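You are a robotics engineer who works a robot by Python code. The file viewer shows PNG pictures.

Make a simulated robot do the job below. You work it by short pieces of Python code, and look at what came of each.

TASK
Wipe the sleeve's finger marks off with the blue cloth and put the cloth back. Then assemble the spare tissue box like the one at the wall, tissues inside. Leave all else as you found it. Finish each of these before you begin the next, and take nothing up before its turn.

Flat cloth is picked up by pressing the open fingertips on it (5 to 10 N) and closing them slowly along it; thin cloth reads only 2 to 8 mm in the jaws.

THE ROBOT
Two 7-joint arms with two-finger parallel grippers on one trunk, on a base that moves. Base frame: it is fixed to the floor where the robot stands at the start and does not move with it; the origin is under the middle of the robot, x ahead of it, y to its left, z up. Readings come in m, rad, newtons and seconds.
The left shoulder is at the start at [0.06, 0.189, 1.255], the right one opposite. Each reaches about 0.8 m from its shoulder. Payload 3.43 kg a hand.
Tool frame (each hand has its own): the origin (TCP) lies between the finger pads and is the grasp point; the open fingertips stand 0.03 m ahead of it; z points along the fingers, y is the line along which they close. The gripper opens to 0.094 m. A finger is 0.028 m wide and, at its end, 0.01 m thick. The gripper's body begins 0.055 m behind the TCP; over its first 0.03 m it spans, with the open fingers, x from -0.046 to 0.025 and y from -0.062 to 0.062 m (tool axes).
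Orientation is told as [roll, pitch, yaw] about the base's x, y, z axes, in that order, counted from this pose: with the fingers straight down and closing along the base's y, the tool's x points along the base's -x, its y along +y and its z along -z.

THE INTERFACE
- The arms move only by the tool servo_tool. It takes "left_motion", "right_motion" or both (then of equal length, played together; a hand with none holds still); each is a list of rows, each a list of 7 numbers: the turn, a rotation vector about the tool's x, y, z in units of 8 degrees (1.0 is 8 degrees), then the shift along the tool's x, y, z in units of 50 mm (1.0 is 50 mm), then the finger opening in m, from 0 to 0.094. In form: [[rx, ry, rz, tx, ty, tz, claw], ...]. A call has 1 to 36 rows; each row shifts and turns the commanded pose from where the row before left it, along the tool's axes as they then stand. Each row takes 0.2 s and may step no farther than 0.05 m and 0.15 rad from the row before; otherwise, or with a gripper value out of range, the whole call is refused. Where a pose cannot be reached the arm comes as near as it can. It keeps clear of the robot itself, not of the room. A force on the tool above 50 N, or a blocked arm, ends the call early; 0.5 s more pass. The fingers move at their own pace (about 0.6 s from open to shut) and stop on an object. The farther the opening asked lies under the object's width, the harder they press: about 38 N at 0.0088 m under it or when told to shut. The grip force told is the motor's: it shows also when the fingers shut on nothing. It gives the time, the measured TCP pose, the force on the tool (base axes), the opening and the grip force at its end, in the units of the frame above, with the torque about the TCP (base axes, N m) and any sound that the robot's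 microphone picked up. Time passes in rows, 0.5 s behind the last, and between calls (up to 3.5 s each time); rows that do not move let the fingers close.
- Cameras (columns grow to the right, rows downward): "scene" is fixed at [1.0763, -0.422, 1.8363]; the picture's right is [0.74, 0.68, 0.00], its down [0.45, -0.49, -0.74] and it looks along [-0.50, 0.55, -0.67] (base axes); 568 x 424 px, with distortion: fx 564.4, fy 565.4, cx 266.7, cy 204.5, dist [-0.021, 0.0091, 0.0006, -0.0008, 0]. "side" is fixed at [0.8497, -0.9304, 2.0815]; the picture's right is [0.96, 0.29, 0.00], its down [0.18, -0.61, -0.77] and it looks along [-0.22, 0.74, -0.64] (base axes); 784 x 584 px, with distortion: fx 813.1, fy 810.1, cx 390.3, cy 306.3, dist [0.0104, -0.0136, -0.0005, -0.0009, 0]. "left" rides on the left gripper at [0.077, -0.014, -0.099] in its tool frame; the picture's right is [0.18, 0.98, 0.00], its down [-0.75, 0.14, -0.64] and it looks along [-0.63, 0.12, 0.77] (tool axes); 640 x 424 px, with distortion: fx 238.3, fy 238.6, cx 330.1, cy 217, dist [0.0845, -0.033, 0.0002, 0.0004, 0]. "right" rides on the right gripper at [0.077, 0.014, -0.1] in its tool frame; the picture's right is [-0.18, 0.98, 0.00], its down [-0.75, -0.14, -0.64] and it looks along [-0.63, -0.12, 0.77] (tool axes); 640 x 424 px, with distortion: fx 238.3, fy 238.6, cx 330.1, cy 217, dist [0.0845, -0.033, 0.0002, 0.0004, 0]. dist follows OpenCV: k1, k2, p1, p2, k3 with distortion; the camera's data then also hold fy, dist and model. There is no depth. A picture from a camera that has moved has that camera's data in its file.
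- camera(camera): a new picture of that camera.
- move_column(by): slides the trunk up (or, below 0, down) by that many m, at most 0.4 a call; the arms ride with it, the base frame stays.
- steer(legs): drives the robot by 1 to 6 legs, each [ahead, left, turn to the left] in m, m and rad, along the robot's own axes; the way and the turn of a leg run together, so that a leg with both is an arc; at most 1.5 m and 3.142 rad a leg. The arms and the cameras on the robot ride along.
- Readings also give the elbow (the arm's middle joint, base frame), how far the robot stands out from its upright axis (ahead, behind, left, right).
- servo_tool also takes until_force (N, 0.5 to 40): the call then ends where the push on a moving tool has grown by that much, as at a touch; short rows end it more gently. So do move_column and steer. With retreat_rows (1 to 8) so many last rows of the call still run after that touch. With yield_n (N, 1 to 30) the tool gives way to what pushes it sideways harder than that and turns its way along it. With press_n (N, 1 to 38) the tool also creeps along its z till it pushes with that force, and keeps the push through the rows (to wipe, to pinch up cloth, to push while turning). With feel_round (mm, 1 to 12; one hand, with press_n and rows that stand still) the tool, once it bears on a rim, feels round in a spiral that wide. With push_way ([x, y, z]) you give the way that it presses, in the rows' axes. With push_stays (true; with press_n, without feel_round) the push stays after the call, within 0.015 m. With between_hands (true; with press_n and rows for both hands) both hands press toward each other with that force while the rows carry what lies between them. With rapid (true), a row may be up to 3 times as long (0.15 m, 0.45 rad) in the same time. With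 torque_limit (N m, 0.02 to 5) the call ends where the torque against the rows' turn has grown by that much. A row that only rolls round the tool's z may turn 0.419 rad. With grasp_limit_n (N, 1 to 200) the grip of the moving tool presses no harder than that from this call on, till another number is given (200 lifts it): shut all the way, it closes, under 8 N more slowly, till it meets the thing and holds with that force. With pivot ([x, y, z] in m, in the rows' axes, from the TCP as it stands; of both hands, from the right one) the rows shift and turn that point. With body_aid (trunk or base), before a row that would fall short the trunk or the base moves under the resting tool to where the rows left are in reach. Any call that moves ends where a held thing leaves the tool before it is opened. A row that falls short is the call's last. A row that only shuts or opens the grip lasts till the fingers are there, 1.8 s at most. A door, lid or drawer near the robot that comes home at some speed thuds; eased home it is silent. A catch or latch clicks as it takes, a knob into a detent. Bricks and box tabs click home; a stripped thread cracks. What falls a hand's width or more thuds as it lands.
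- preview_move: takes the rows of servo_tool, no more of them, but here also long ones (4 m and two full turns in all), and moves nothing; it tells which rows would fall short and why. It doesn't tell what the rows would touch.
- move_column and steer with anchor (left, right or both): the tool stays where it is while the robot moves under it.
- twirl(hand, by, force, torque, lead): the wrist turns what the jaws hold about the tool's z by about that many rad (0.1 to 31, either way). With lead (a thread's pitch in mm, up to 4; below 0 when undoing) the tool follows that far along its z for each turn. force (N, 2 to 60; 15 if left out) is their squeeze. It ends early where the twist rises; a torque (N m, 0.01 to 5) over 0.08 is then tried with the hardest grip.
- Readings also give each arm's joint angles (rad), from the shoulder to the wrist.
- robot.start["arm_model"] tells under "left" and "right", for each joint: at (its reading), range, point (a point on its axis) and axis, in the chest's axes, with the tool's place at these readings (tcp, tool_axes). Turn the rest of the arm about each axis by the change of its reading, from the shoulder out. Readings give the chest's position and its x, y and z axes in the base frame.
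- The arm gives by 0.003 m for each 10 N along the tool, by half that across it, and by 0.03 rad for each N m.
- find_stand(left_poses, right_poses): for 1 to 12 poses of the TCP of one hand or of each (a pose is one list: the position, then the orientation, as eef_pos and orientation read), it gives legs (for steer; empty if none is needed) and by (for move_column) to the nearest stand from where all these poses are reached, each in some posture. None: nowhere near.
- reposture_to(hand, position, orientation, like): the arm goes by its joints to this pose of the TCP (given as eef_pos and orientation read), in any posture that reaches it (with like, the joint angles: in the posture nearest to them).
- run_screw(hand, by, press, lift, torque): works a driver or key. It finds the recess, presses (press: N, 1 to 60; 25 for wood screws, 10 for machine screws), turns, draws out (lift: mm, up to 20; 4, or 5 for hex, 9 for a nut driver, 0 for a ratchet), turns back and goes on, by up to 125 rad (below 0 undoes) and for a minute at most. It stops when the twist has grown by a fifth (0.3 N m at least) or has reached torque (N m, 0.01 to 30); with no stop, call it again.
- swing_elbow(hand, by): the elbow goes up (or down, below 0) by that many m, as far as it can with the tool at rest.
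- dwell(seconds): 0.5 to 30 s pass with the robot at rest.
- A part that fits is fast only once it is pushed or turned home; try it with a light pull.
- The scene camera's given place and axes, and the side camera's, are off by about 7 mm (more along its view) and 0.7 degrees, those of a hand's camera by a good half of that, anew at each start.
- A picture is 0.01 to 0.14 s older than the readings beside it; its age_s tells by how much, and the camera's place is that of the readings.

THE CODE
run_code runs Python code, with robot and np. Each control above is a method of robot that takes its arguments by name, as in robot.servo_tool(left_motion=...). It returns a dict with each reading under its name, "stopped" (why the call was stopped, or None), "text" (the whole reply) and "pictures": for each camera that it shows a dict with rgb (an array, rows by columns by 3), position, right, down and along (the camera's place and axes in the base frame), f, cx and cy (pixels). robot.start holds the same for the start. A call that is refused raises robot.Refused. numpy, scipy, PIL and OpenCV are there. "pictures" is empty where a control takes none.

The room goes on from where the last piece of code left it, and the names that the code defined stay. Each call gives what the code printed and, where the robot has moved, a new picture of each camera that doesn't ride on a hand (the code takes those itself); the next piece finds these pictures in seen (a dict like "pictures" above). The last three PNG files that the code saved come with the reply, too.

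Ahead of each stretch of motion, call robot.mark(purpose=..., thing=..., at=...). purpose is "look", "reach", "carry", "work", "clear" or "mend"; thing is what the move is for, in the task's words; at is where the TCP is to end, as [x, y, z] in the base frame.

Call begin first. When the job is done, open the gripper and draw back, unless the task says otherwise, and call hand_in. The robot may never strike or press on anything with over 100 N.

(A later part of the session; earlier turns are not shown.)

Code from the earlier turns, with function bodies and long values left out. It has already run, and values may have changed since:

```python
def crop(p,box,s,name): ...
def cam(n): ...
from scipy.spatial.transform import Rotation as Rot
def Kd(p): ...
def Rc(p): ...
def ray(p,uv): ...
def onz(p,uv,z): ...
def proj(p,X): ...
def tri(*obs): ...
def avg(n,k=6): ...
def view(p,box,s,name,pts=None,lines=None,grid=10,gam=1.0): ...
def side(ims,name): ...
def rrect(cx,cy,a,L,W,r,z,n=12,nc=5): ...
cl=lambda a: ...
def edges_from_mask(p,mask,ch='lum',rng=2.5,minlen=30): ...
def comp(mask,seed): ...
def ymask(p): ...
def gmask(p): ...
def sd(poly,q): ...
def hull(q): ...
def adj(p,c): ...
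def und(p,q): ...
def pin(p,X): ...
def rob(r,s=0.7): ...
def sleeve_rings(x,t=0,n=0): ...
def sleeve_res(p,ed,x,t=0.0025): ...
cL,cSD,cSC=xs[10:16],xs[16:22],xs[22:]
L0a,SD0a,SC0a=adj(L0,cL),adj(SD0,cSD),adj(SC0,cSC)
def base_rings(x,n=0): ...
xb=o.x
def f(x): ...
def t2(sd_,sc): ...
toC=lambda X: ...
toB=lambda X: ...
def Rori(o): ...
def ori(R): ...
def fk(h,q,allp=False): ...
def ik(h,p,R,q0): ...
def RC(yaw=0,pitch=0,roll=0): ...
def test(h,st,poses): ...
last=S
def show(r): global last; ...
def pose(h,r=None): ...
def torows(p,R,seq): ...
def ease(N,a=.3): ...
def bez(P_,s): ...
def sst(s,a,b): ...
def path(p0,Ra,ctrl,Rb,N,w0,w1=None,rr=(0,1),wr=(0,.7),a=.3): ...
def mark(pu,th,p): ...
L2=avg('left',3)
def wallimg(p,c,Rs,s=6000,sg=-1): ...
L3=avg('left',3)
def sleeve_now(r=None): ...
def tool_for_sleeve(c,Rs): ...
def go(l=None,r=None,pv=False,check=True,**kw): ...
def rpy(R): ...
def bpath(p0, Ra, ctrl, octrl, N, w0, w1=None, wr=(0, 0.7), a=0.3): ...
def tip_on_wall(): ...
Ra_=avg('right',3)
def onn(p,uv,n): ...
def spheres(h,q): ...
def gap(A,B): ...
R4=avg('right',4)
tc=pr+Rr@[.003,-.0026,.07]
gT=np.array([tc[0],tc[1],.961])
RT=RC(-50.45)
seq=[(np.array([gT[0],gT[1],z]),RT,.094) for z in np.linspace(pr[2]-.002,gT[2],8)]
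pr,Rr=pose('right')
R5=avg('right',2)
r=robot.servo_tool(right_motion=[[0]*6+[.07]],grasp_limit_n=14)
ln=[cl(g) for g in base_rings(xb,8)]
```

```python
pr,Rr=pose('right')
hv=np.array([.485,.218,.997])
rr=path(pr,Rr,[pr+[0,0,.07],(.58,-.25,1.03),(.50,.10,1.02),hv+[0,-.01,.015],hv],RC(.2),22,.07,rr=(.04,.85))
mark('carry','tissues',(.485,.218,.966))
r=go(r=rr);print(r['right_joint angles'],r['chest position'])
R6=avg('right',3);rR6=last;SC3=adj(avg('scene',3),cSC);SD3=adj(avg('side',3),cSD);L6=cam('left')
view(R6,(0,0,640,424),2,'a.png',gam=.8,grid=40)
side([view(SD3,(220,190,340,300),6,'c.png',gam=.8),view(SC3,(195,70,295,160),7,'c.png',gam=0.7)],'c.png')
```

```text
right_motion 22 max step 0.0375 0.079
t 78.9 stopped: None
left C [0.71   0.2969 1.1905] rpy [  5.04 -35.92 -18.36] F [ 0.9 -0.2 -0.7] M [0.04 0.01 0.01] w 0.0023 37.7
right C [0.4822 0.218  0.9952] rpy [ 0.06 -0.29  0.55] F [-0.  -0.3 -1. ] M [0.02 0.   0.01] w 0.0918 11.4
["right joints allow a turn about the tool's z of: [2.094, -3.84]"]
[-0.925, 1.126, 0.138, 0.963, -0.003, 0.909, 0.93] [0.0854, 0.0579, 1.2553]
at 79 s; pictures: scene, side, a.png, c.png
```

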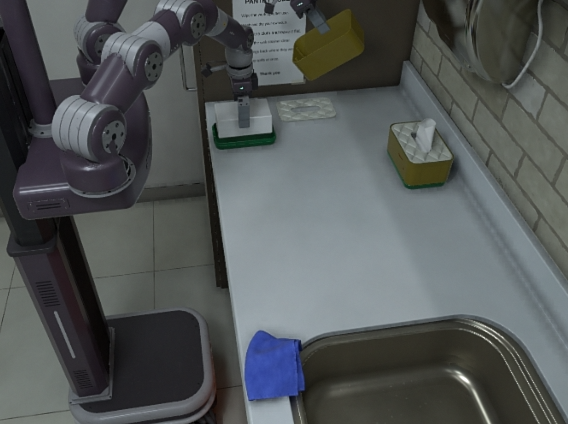

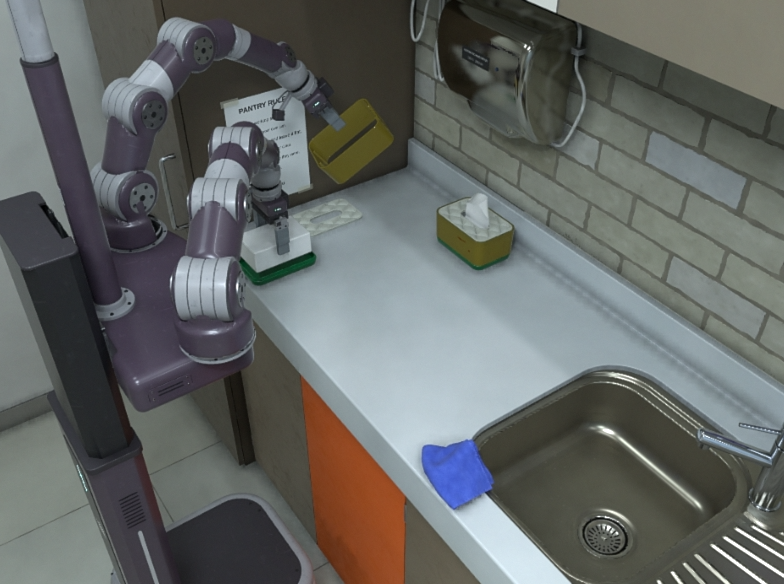

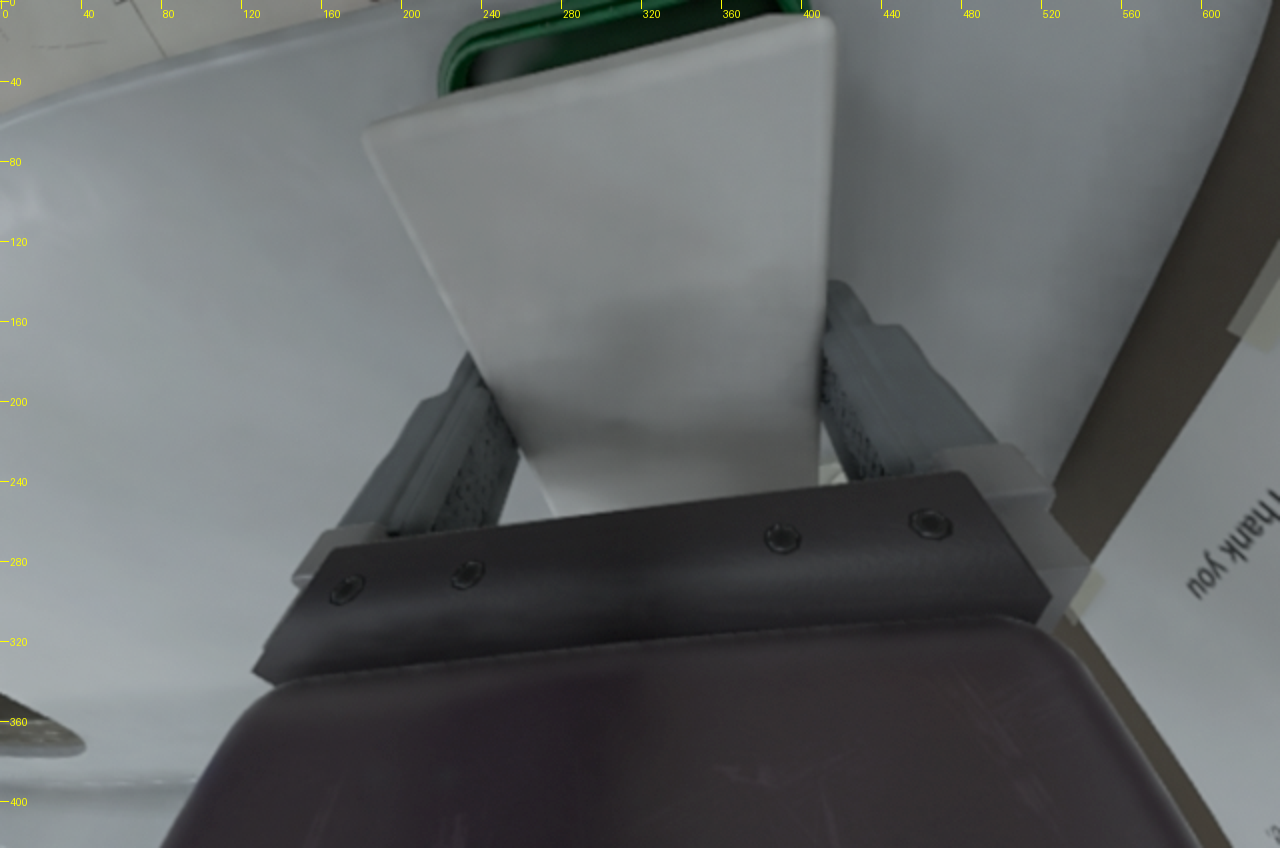

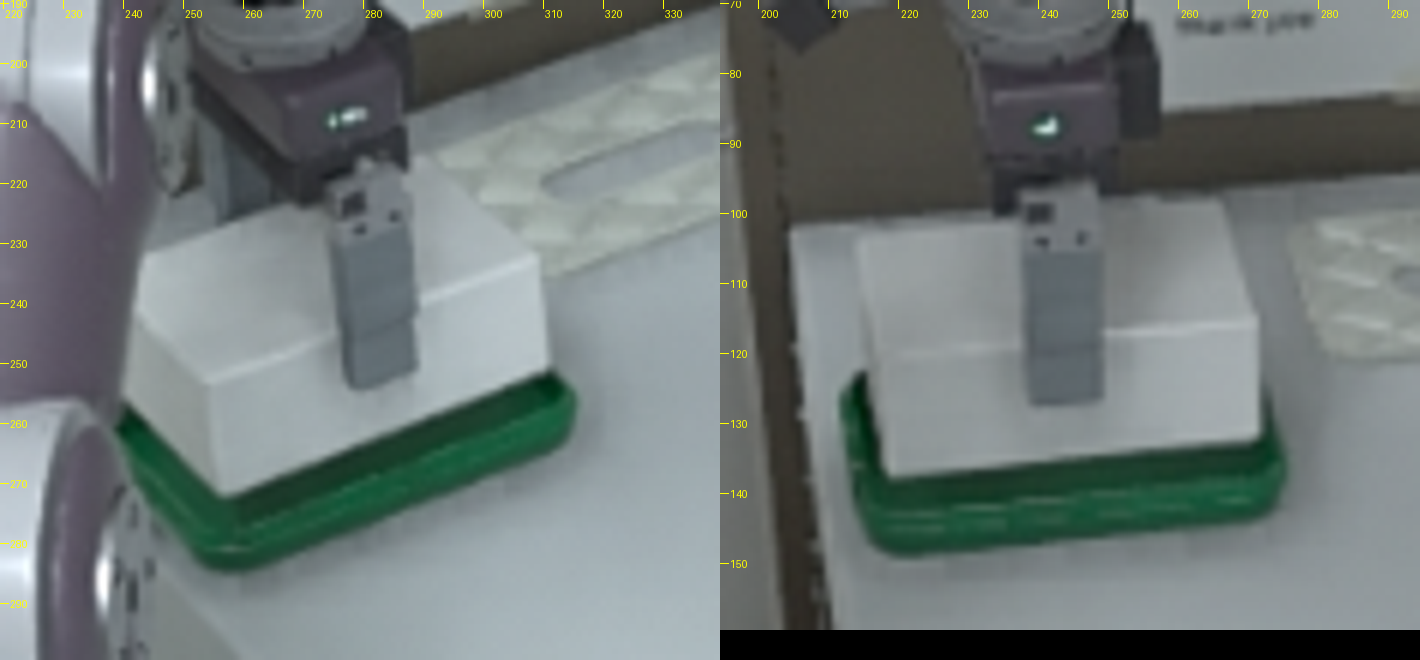

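```python
view(R6,(205,0,420,60),6,'a.png',gam=.55,grid=10)
pr,Rr=pose('right')
for z in(.914,.918):
    print(z,[toC(onz(R6,q,z)) for q in[(218.6,44),(399.5,5),(250,7.5)]])
print([toC(tri((SD3,a),(SC3,b))[0]) for a,b in[((254.3,253),(217.7,120.2)),((308.8,232.3),(271.3,115)),((256.3,272.3),(218.4,137.7)),((311,251),(271.6,132.2))]])
print('tray near corner highlight',toC(tri((SD0a,(258,280.9)),(Ra_,(262,57)))[0]))
for nm,p,qs in[('L3 lip',L3,[(638,37.5),(600,68.5),(540,117),(480,163.5)]),('L3 sh',L3,[(638,19),(580,69),(520,119),(480,151.5)]),('Ra lip',Ra_,[(265,49),(300,40),(334,31.3)]),('Ra sh',Ra_,[(268,56.3),(300,48.2),(336,39)]),('SC lip',SC0a,[(222,142.8),(245,140.7),(266,138.7)]),('SC sh',SC0a,[(222,145),(245,143),(266,141)])]:
    for z in(.915,.925):print(nm,z,np.array([toC(onz(p,q,z))[:2] for q in qs]).T.ravel())
```

```text
0.914 [array([0.4104, 0.1635, 0.914 ]), array([0.4117, 0.2704, 0.914 ]), array([0.3982, 0.1885, 0.914 ])]
0.918 [array([0.4103, 0.1651, 0.918 ]), array([0.4116, 0.2696, 0.918 ]), array([0.3984, 0.1895, 0.918 ])]
[array([0.4121, 0.1709, 0.9924]), array([0.5582, 0.1772, 0.9899]), array([0.4109, 0.1709, 0.9365]), array([0.559 , 0.1747, 0.9359])]
tray near corner highlight [0.4134 0.1727 0.9087]
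L3 lip 0.915 [0.4592 0.4786 0.5106 0.5497 0.1712 0.1711 0.1719 0.1721]
L3 lip 0.925 [0.4644 0.4826 0.5126 0.5494 0.1632 0.1631 0.1638 0.164 ]
L3 sh 0.915 [0.4556 0.4853 0.5182 0.5446 0.1623 0.1627 0.1635 0.1638]
L3 sh 0.925 [0.461  0.4889 0.5198 0.5446 0.1548 0.1552 0.1559 0.1563]
Ra lip 0.915 [0.421  0.4669 0.51   0.1754 0.1764 0.1768]
Ra lip 0.925 [0.4241 0.4683 0.5098 0.1658 0.1668 0.1672]
Ra sh 0.915 [0.4237 0.4655 0.5111 0.1649 0.1658 0.1664]
Ra sh 0.925 [0.4267 0.467  0.5108 0.1557 0.1566 0.1571]
SC lip 0.915 [0.4199 0.4841 0.5434 0.1748 0.175  0.1756]
SC lip 0.925 [0.4191 0.4827 0.5413 0.1609 0.1611 0.1617]
SC sh 0.915 [0.4189 0.4828 0.5417 0.1646 0.1642 0.1647]
SC sh 0.925 [0.4182 0.4814 0.5397 0.1508 0.1504 0.1509]
at 79 s; pictures: a.png
```

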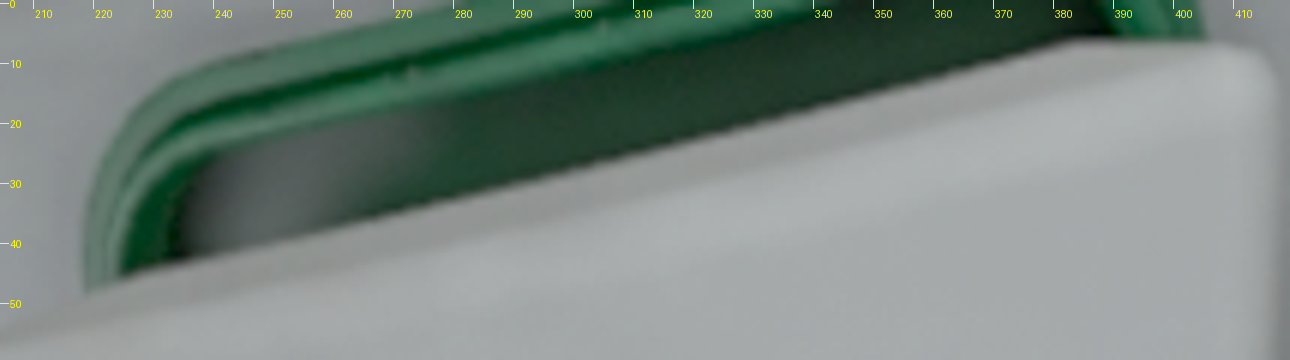

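```python
pr,Rr=pose('right')
zs=list(np.linspace(pr[2],.972,6)[1:])+list(np.arange(.970,.957,-.002))
r=go(r=[(np.array([.483,.218,z]),RC(.3),.07) for z in zs],until_force=3)
R7=avg('right',3);rR7=last
view(R7,(140,0,460,130),4,'a.png',gam=.6,grid=20)
```

```text
right_motion 12 max step 0.0047 0.007
t 81.5 stopped: stopped in row 10 (right hand): the force on the tool changed by as much as was asked; the commanded pose now lies on the row's line, as far along as the tool got
left C [0.71   0.297  1.1905] rpy [  5.1  -35.98 -18.19] F [-0.1 -0.6 -1.6] M [ 0.01  0.01 -0.01] w 0.0023 38.0
right C [0.4835 0.2177 0.9651] rpy [-0.17 -0.06 -0.02] F [-0.4 -0.2  1.5] M [ 0.09 -0.03  0.01] w 0.0918 11.1
["right joints allow a turn about the tool's z of: [2.094, -3.84]", "stopped in row 10 (right hand): the force on the tool changed by as much as was asked; the commanded pose now lies on the row's line, as far along as the tool got"]
at 81 s; pictures: scene, side, a.png
```

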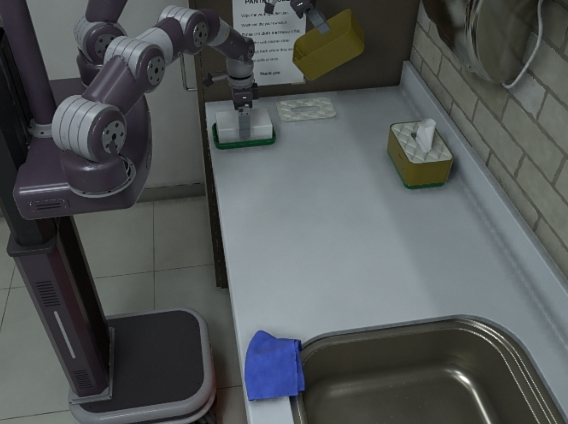

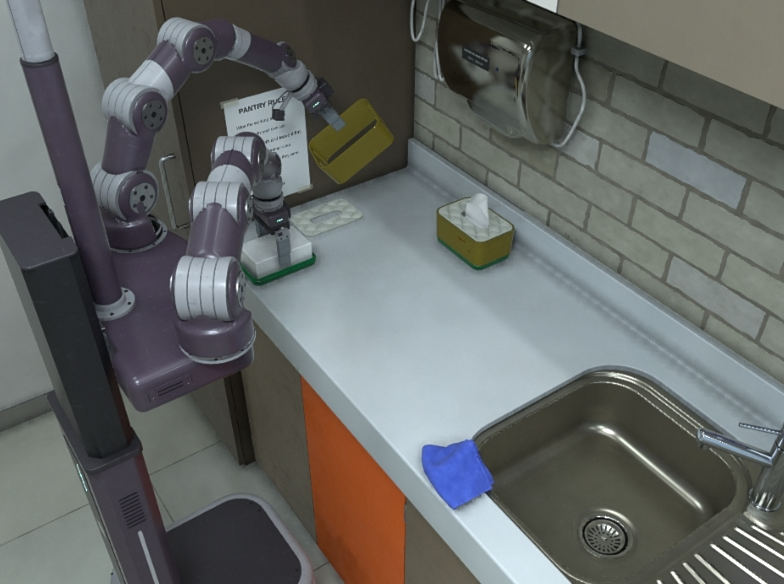

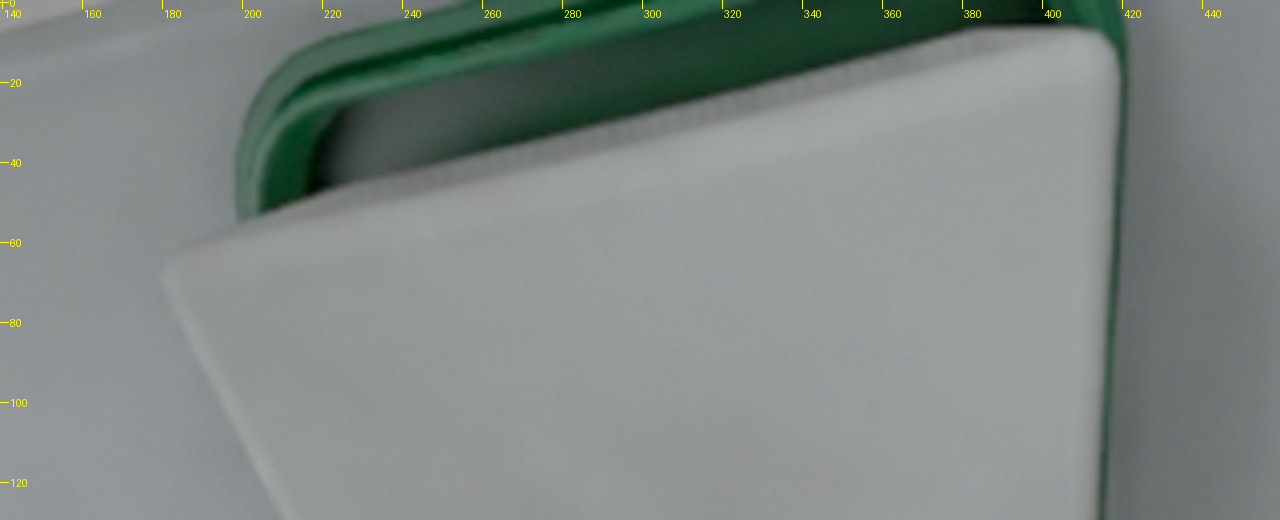

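```python
pr,Rr=pose('right')
park=np.array([.45,-.03,1.04])
up=pr+[0,0,.03]
seq=[(pr,Rr,.094)]*2+[(pr+[0,0,d],Rr,.094) for d in(.003,.008,.014,.021,.03)]
B=[up,up+[0,0,.03],up+[-.005,-.05,.04],park]
sp=np.array([.012,.018,.026,.034,.038,.038,.036,.03,.02,.008]);
ss=np.linspace(0,1,200);Bp=np.array([bez(B,s) for s in ss]);Ls=np.r_[0,np.cumsum(np.linalg.norm(np.diff(Bp,axis=0),axis=1))]
seq+=[(bez(B,np.interp(s,Ls/Ls[-1],ss)),Rr,.094) for s in np.cumsum(sp)/sp.sum()]
print(np.array([s[0] for s in seq])[6:11])
mark('clear','tissues',park)
r=go(r=seq,grasp_limit_n=200)
R8=avg('right',4);rR8=last;SC4=adj(avg('scene',4),cSC);SD4=adj(avg('side',4),cSD)
view(R8,(420,0,640,240),4,'a.png',gam=.7,grid=20)
side([view(SD4,(220,205,330,295),7,'c.png',gam=.8),view(SC4,(200,95,290,160),9,'c.png',gam=0.7)],'c.png')
```

```text
[[0.4835 0.2177 0.9951]
 [0.4832 0.2144 1.0067]
 [0.4815 0.2002 1.0178]
 [0.4784 0.1751 1.0255]
 [0.4739 0.1412 1.0309]]
right_motion 17 max step 0.0387 0.0
t 85.3 stopped: None
left C [0.71   0.2968 1.1905] rpy [  5.27 -36.1  -18.19] F [ 0.5 -0.6 -0.7] M [0.07 0.04 0.01] w 0.0023 37.9
right C [ 0.45   -0.0292  1.0407] rpy [-0.17  0.06 -0.02] F [ 0.1 -0.2 -1.3] M [-0.   -0.01  0.  ] w 0.0918 11.3
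["right joints allow a turn about the tool's z of: [2.443, -3.491]"]
at 85 s; pictures: scene, side, a.png, c.png
```

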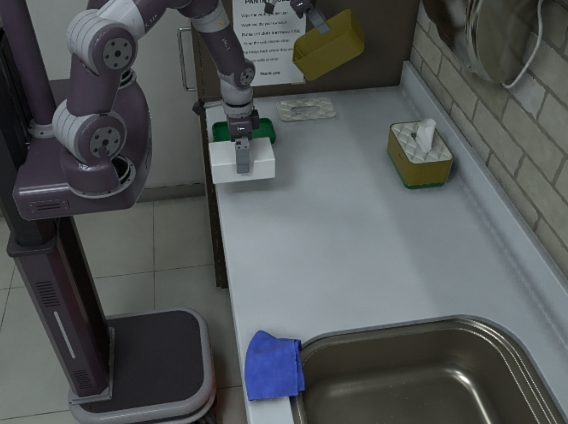

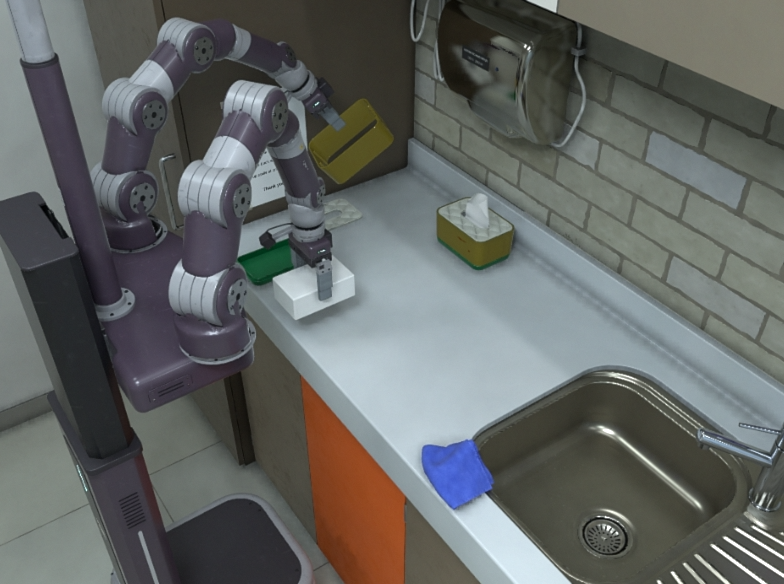

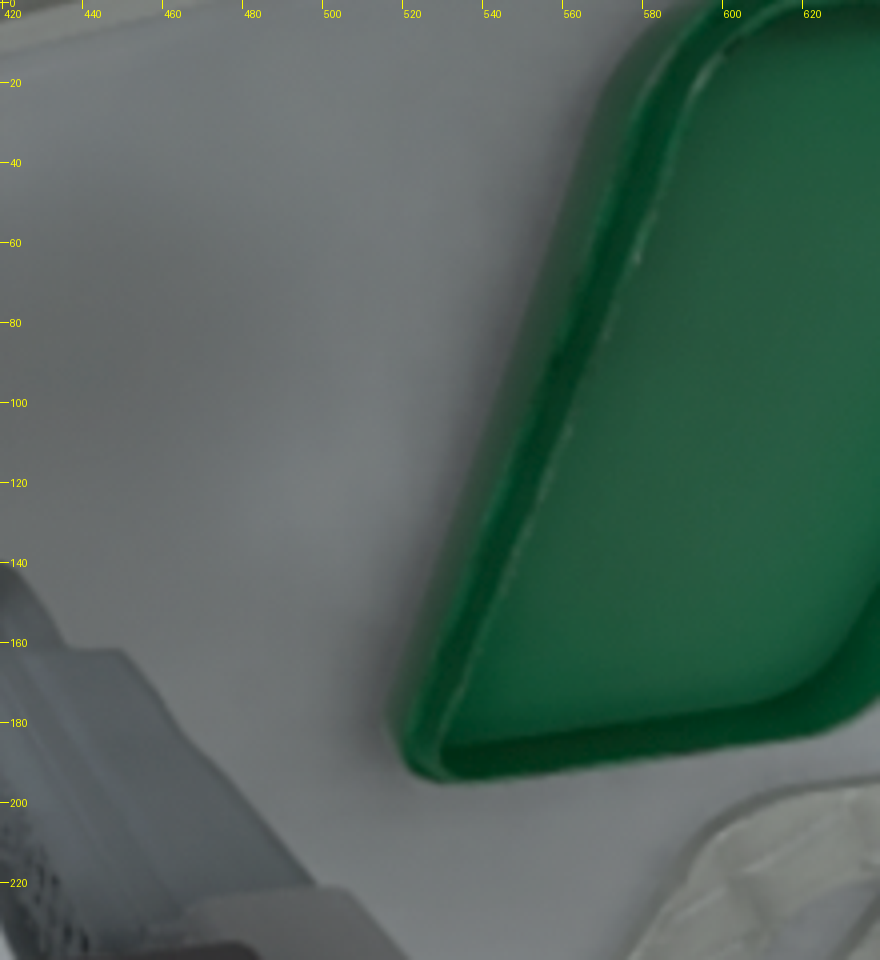

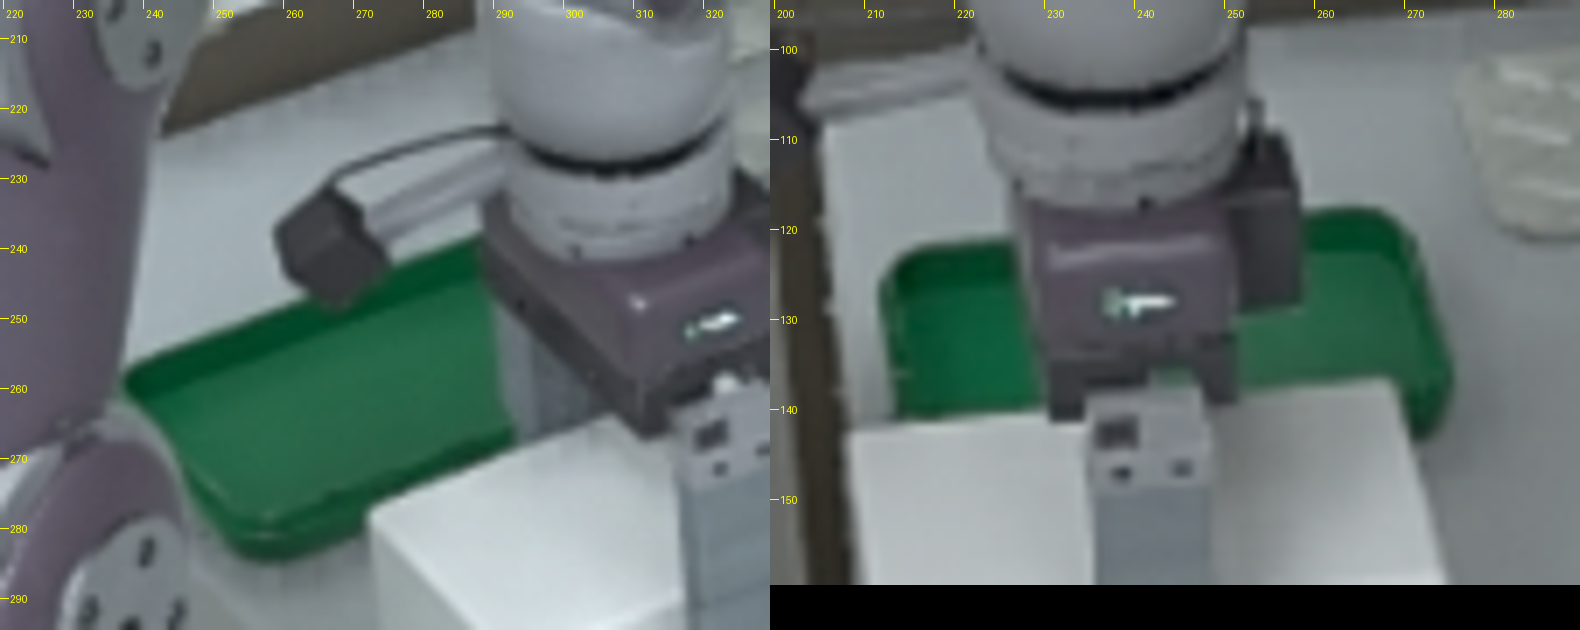

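```python
pr,Rr=pose('right')
hv=np.array([.483,.218,.985])
rr=path(pr,Rr,[(.47,.14,1.03),hv+[0,0,.035],hv],RC(.2),12,.07)
mark('mend','tissues',(.483,.218,.965))
r=go(r=rr,grasp_limit_n=30)
pr,Rr=pose('right')
zs=list(np.linspace(pr[2],.970,4)[1:])+list(np.arange(.968,.959,-.002))
r=go(r=[(np.array([.4835,.218,z]),RC(.2),.07) for z in zs],until_force=3)
```

```text
right_motion 12 max step 0.0282 0.001
t 88.2 stopped: None
left C [0.7098 0.2968 1.1906] rpy [  5.27 -36.1  -18.19] F [ 0.5 -0.3 -1.8] M [0.06 0.01 0.02] w 0.0023 38.2
right C [0.4828 0.218  0.985 ] rpy [-0.23  0.11  0.03] F [-0.6 -0.2  1. ] M [0.   0.01 0.01] w 0.0913 28.7
["right joints allow a turn about the tool's z of: [2.094, -3.84]"]
right_motion 8 max step 0.0051 0.005
t 90.2 stopped: stopped in row 8 (right hand): the force on the tool changed by as much as was asked; the commanded pose now lies on the row's line, as far along as the tool got
left C [0.71   0.2969 1.1905] rpy [  5.27 -36.1  -18.19] F [ 0.9  0.1 -0.9] M [0.02 0.02 0.  ] w 0.0023 37.8
right C [0.4843 0.2171 0.9664] rpy [-0.06 -0.11  0.49] F [ 0.4 -0.2  1.1] M [ 0.09 -0.02 -0.01] w 0.0913 29.0
["right joints allow a turn about the tool's z of: [2.094, -3.84]", "stopped in row 8 (right hand): the force on the tool changed by as much as was asked; the commanded pose now lies on the row's line, as far along as the tool got"]
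at 90 s; pictures: scene, side
```

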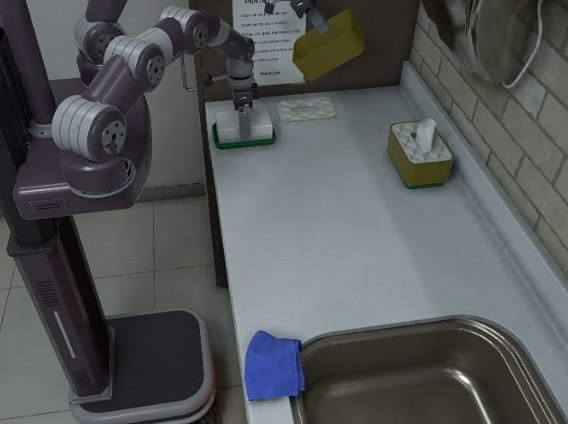

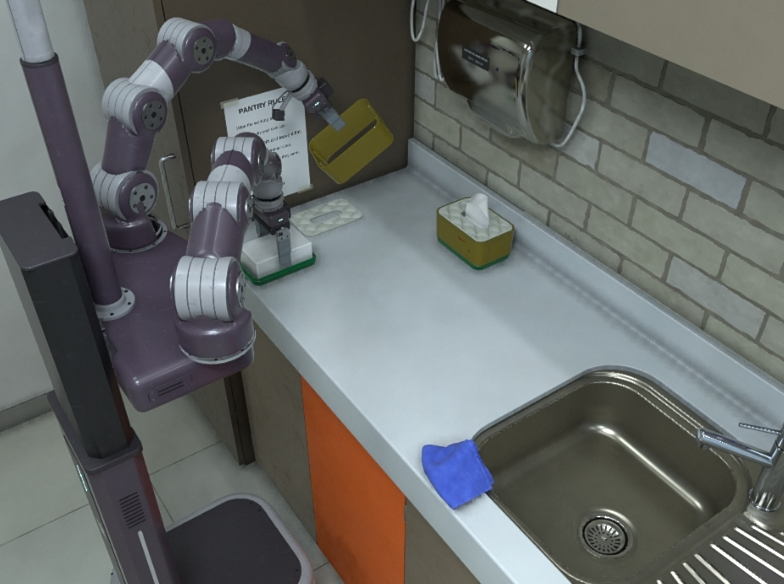

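```python
mark('clear','tissues',pose('right')[0])
r=robot.servo_tool(right_motion=[[0]*6+[.094]]);show(r)
```

```text
t 90.9 stopped: None
left C [0.7099 0.2968 1.1905] rpy [  5.1  -35.98 -18.24] F [-0.   0.2 -1.5] M [0.1  0.04 0.  ] w 0.0023 38.2
right C [0.4844 0.2168 0.9665] rpy [ 0.34 -0.17  0.55] F [0.4 0.2 0.6] M [ 0.01  0.05 -0.01] w 0.0942 0.1
["right joints allow a turn about the tool's z of: [2.094, -3.84]"]
at 91 s; pictures: scene, side
```

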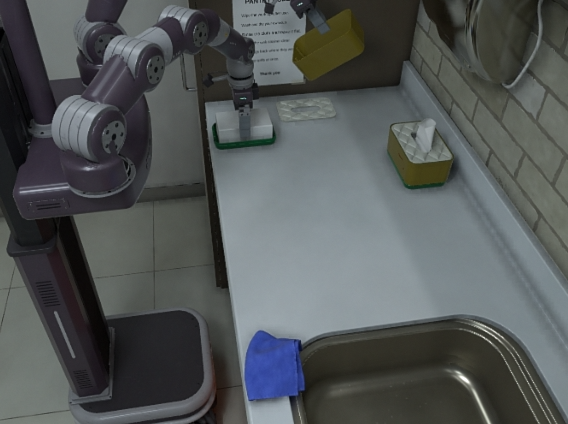

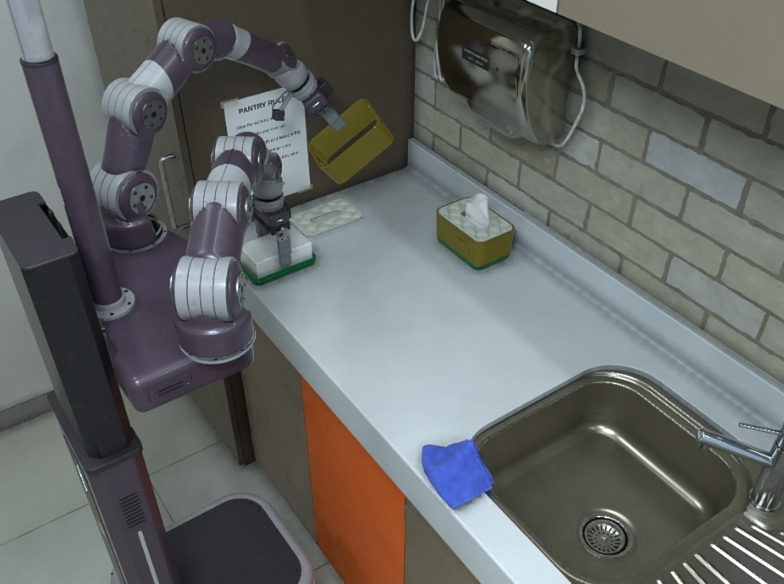

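```python
pr,Rr=pose('right')
park=np.array([.435,-.01,1.025])
up=pr+[0,0,.03]
seq=[(pr+[0,0,d],Rr,.094) for d in(.003,.008,.014,.021,.03)]
B=[up,up+[0,0,.028],up+[-.005,-.05,.03],park]
Bp=np.array([bez(B,s) for s in ss]);Ls=np.r_[0,np.cumsum(np.linalg.norm(np.diff(Bp,axis=0),axis=1))]
seq+=[(bez(B,np.interp(s,Ls/Ls[-1],ss)),Rr,.094) for s in np.cumsum(sp)/sp.sum()]
mark('clear','tissues',park)
r=go(r=seq,grasp_limit_n=200)
R9=avg('right',4);rR9=last;SC4=adj(avg('scene',4),cSC);SD4=adj(avg('side',4),cSD);L7=avg('left',4);rL7=last
view(R9,(420,0,640,240),4,'a.png',gam=.7,grid=20)
view(L7,(0,0,640,424),2,'b.png',gam=.7,grid=40)
```

```text
right_motion 15 max step 0.0356 0.0
t 94.4 stopped: None
left C [0.71   0.2969 1.1904] rpy [  5.16 -35.98 -18.19] F [ 0.1 -0.2 -1.8] M [0.05 0.02 0.  ] w 0.0023 38.3
right C [ 0.4333 -0.0107  1.0266] rpy [ 0.46 -0.17  0.55] F [0.1 0.5 0.3] M [ 0.02 -0.02 -0.01] w 0.0942 0.1
["right joints allow a turn about the tool's z of: [2.269, -3.665]"]
at 94 s; pictures: scene, side, a.png, b.png
```

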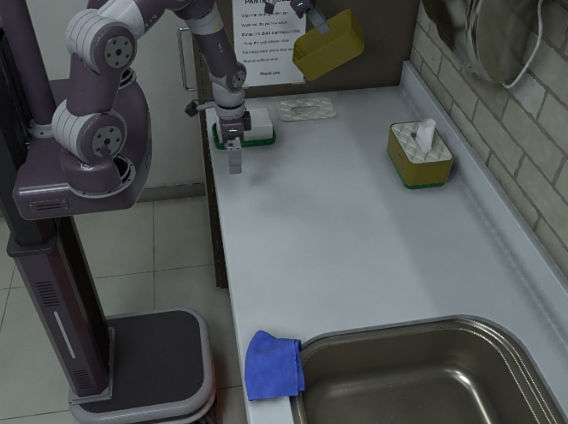

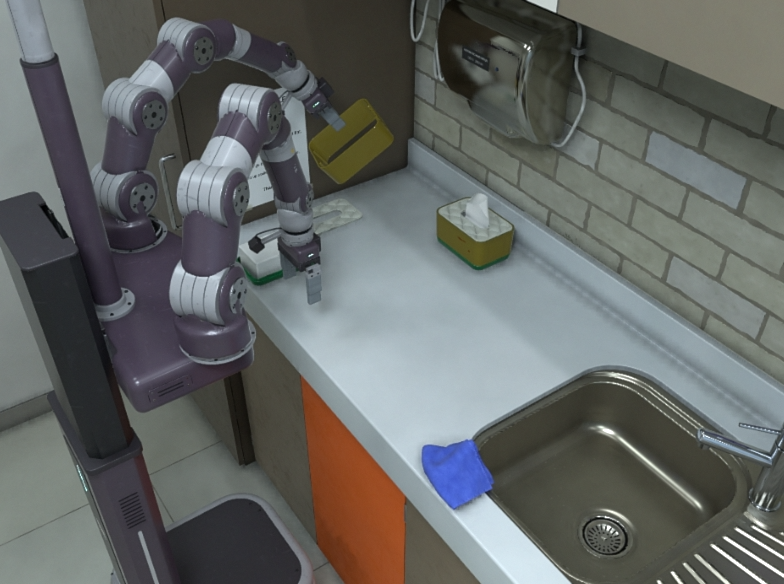

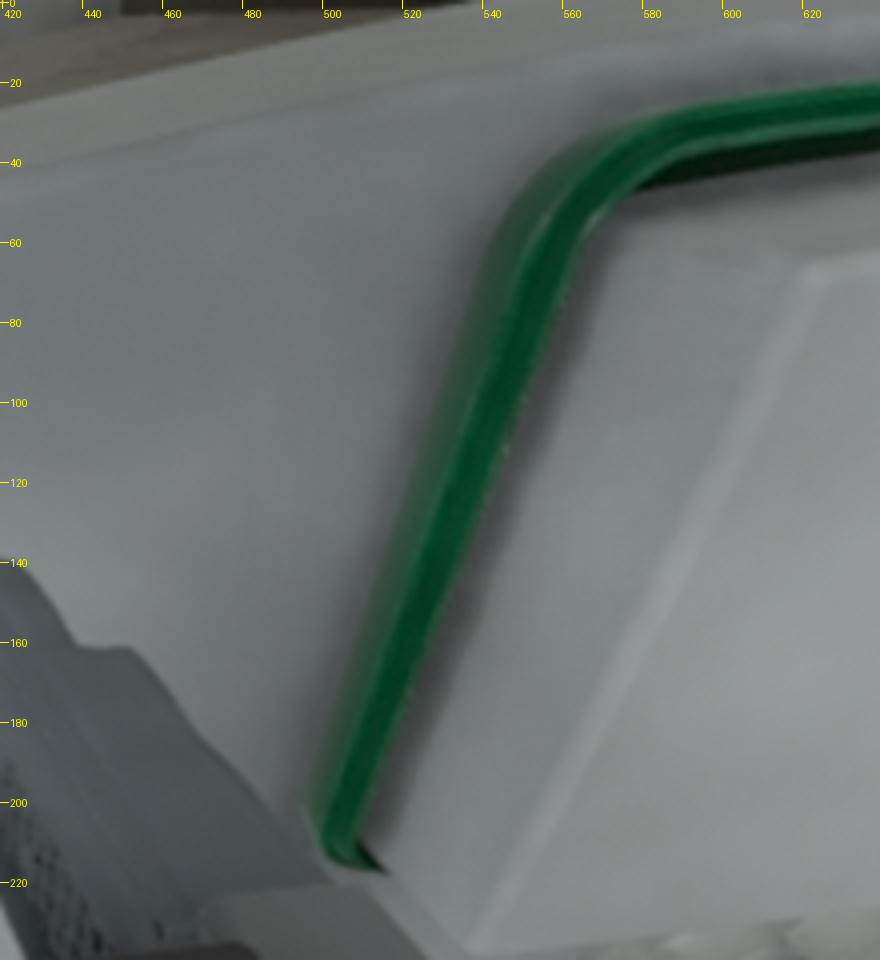

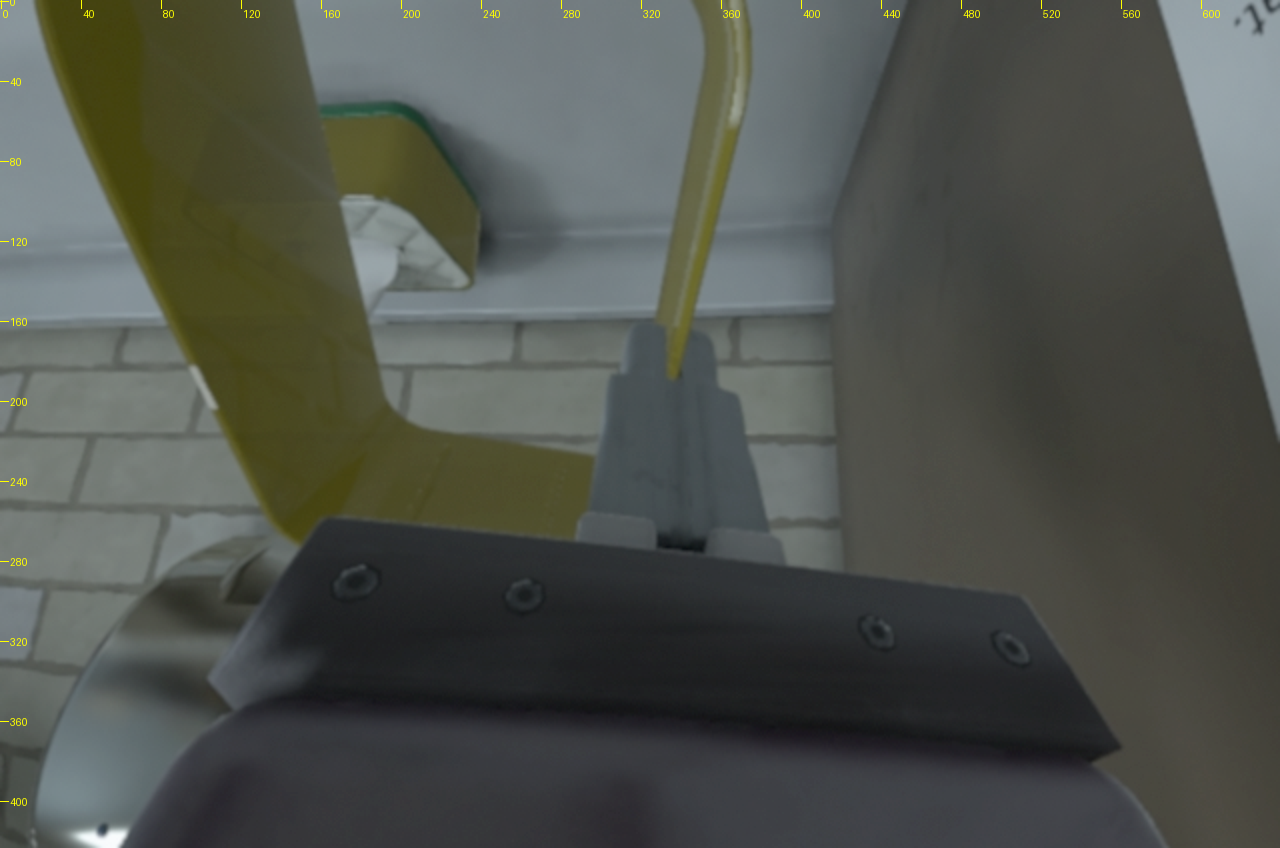

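```python
pl,Rl=pose('left')
bc=np.array([.4855,.218]);byaw=.3
pH,RHv=tool_for_sleeve([*bc,.975],Rot.from_euler('z',byaw,degrees=True).as_matrix());print(pH,rpy(RHv))
l=path(pl,Rl,[(.52,.278,1.17),pH+[0,0,.05],pH],RHv,14,0,rr=(0,.9))
mark('carry','sleeve',pH-[0,0,.057])
r=go(l=l)
L8=avg('left',4);rL8=last;R10=avg('right',4)
view(L8,(0,0,640,424),2,'b.png',gam=.7,grid=40)
view(R10,(420,0,640,260),3.5,'a.png',gam=.7,grid=20)
```

```text
[0.4877 0.2752 1.0499] [-1.8908  0.      0.4359]
left_motion 14 max step 0.0263 0.088
t 98.2 stopped: None
left C [0.4888 0.2731 1.0506] rpy [-1.72 -0.11  0.38] F [-0.1  0.7 -1.4] M [ 0.06  0.   -0.01] w 0.0023 38.3
right C [ 0.4332 -0.0106  1.0267] rpy [ 0.34 -0.17  0.55] F [ 0.2 -0.1  0.8] M [-0.05 -0.   -0.05] w 0.0942 0.0
["left joints allow a turn about the tool's z of: [2.618, -3.316]"]
at 98 s; pictures: scene, side, b.png, a.png
```

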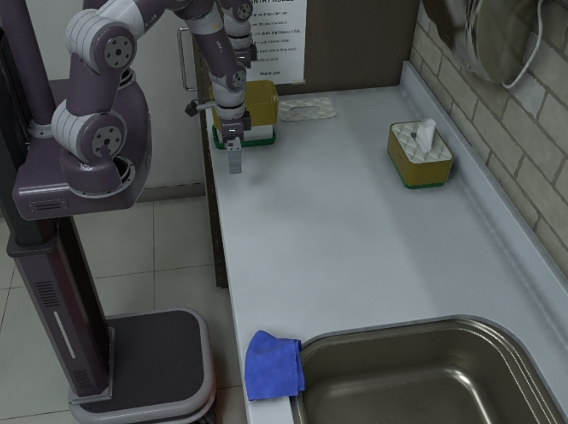

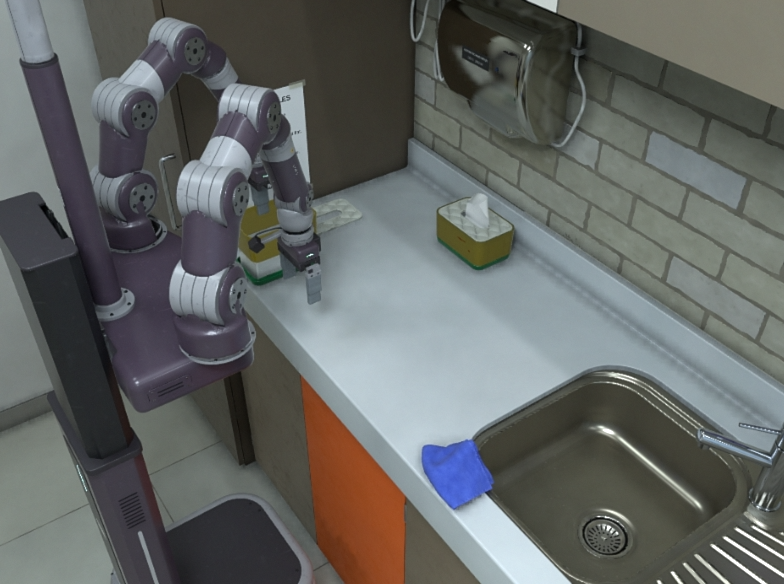

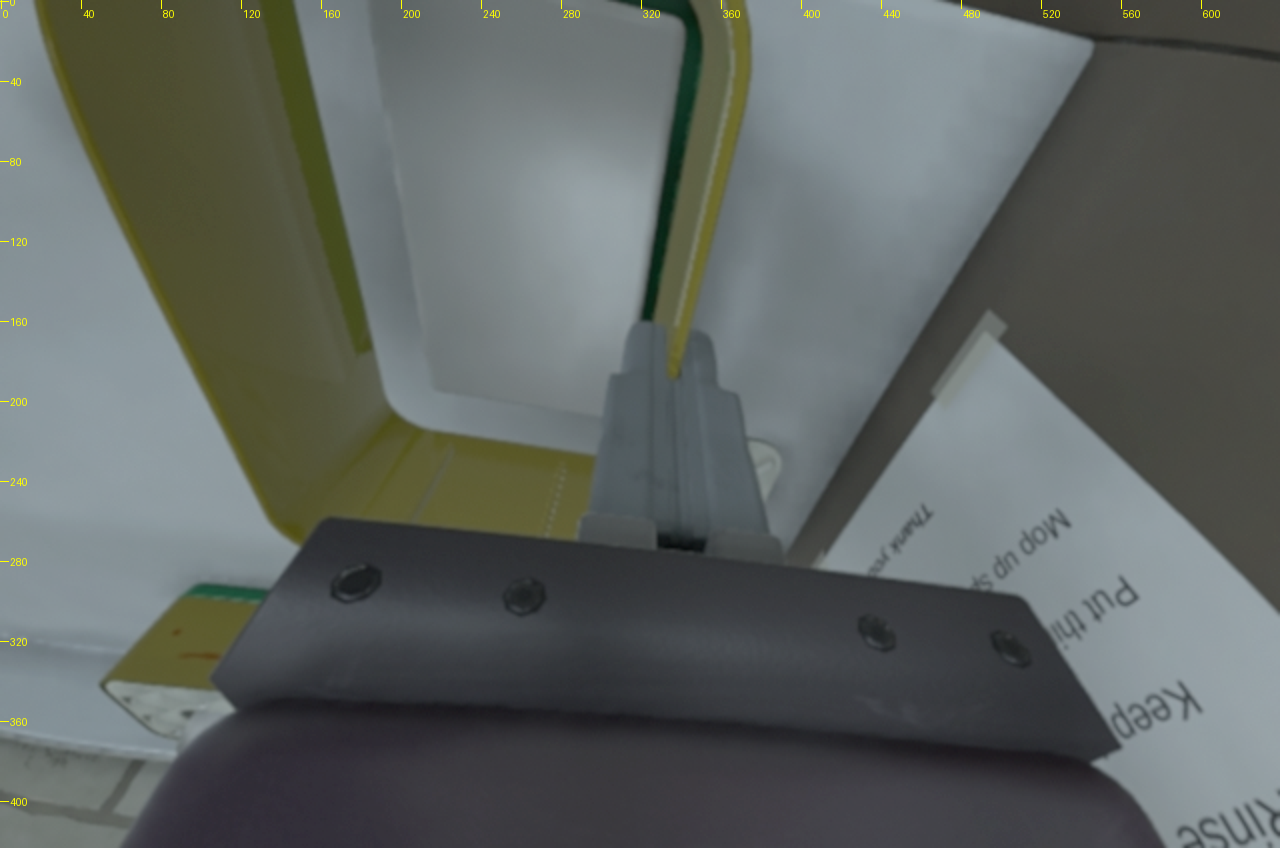

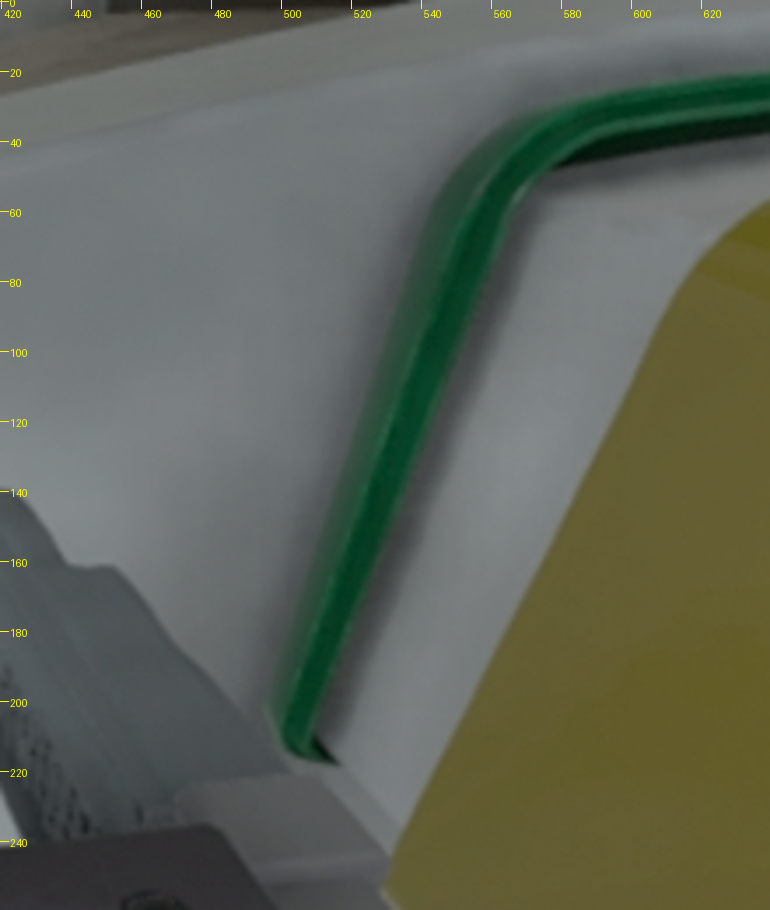

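```python
c_,R_=sleeve_now();print('sleeve',c_)
print('pack',[ (toC(onz(L8,q,.958))-c_).round(4) for q in[(216,194),(341,18),(200,100),(330,100)]])
pl,Rl=pose('left')
pH,RHv=tool_for_sleeve([*bc,.932],Rot.from_euler('z',byaw,degrees=True).as_matrix())
r=go(l=path(pl,Rl,[pH+[0,0,.03],pH],RHv,10,0,a=.15),until_force=4)
L9=avg('left',4);rL9=last;R11=avg('right',4)
view(L9,(120,0,420,240),4,'b.png',gam=.6,grid=20)
view(R11,(460,0,640,240),4.5,'a.png',gam=.6,grid=20)
```

```text
sleeve [0.4867 0.2162 0.9755]
pack [array([ 0.0777, -0.0449, -0.0175]), array([-0.0726,  0.0457, -0.0175]), array([-0.0072, -0.0464, -0.0175]), array([-0.0275,  0.0477, -0.0175])]
left_motion 10 max step 0.0049 0.0
t 100.5 stopped: None
left C [0.488  0.2765 1.0073] rpy [-2.29  0.06  0.44] F [ 1.  -0.3 -0.6] M [ 0.02 -0.02 -0.01] w 0.0023 37.6
right C [ 0.4332 -0.0105  1.0267] rpy [ 0.34 -0.17  0.55] F [-0.2 -0.1 -0.2] M [-0.03  0.   -0.02] w 0.0942 0.2
["left joints allow a turn about the tool's z of: [2.443, -3.316]"]
at 101 s; pictures: scene, side, b.png, a.png
```

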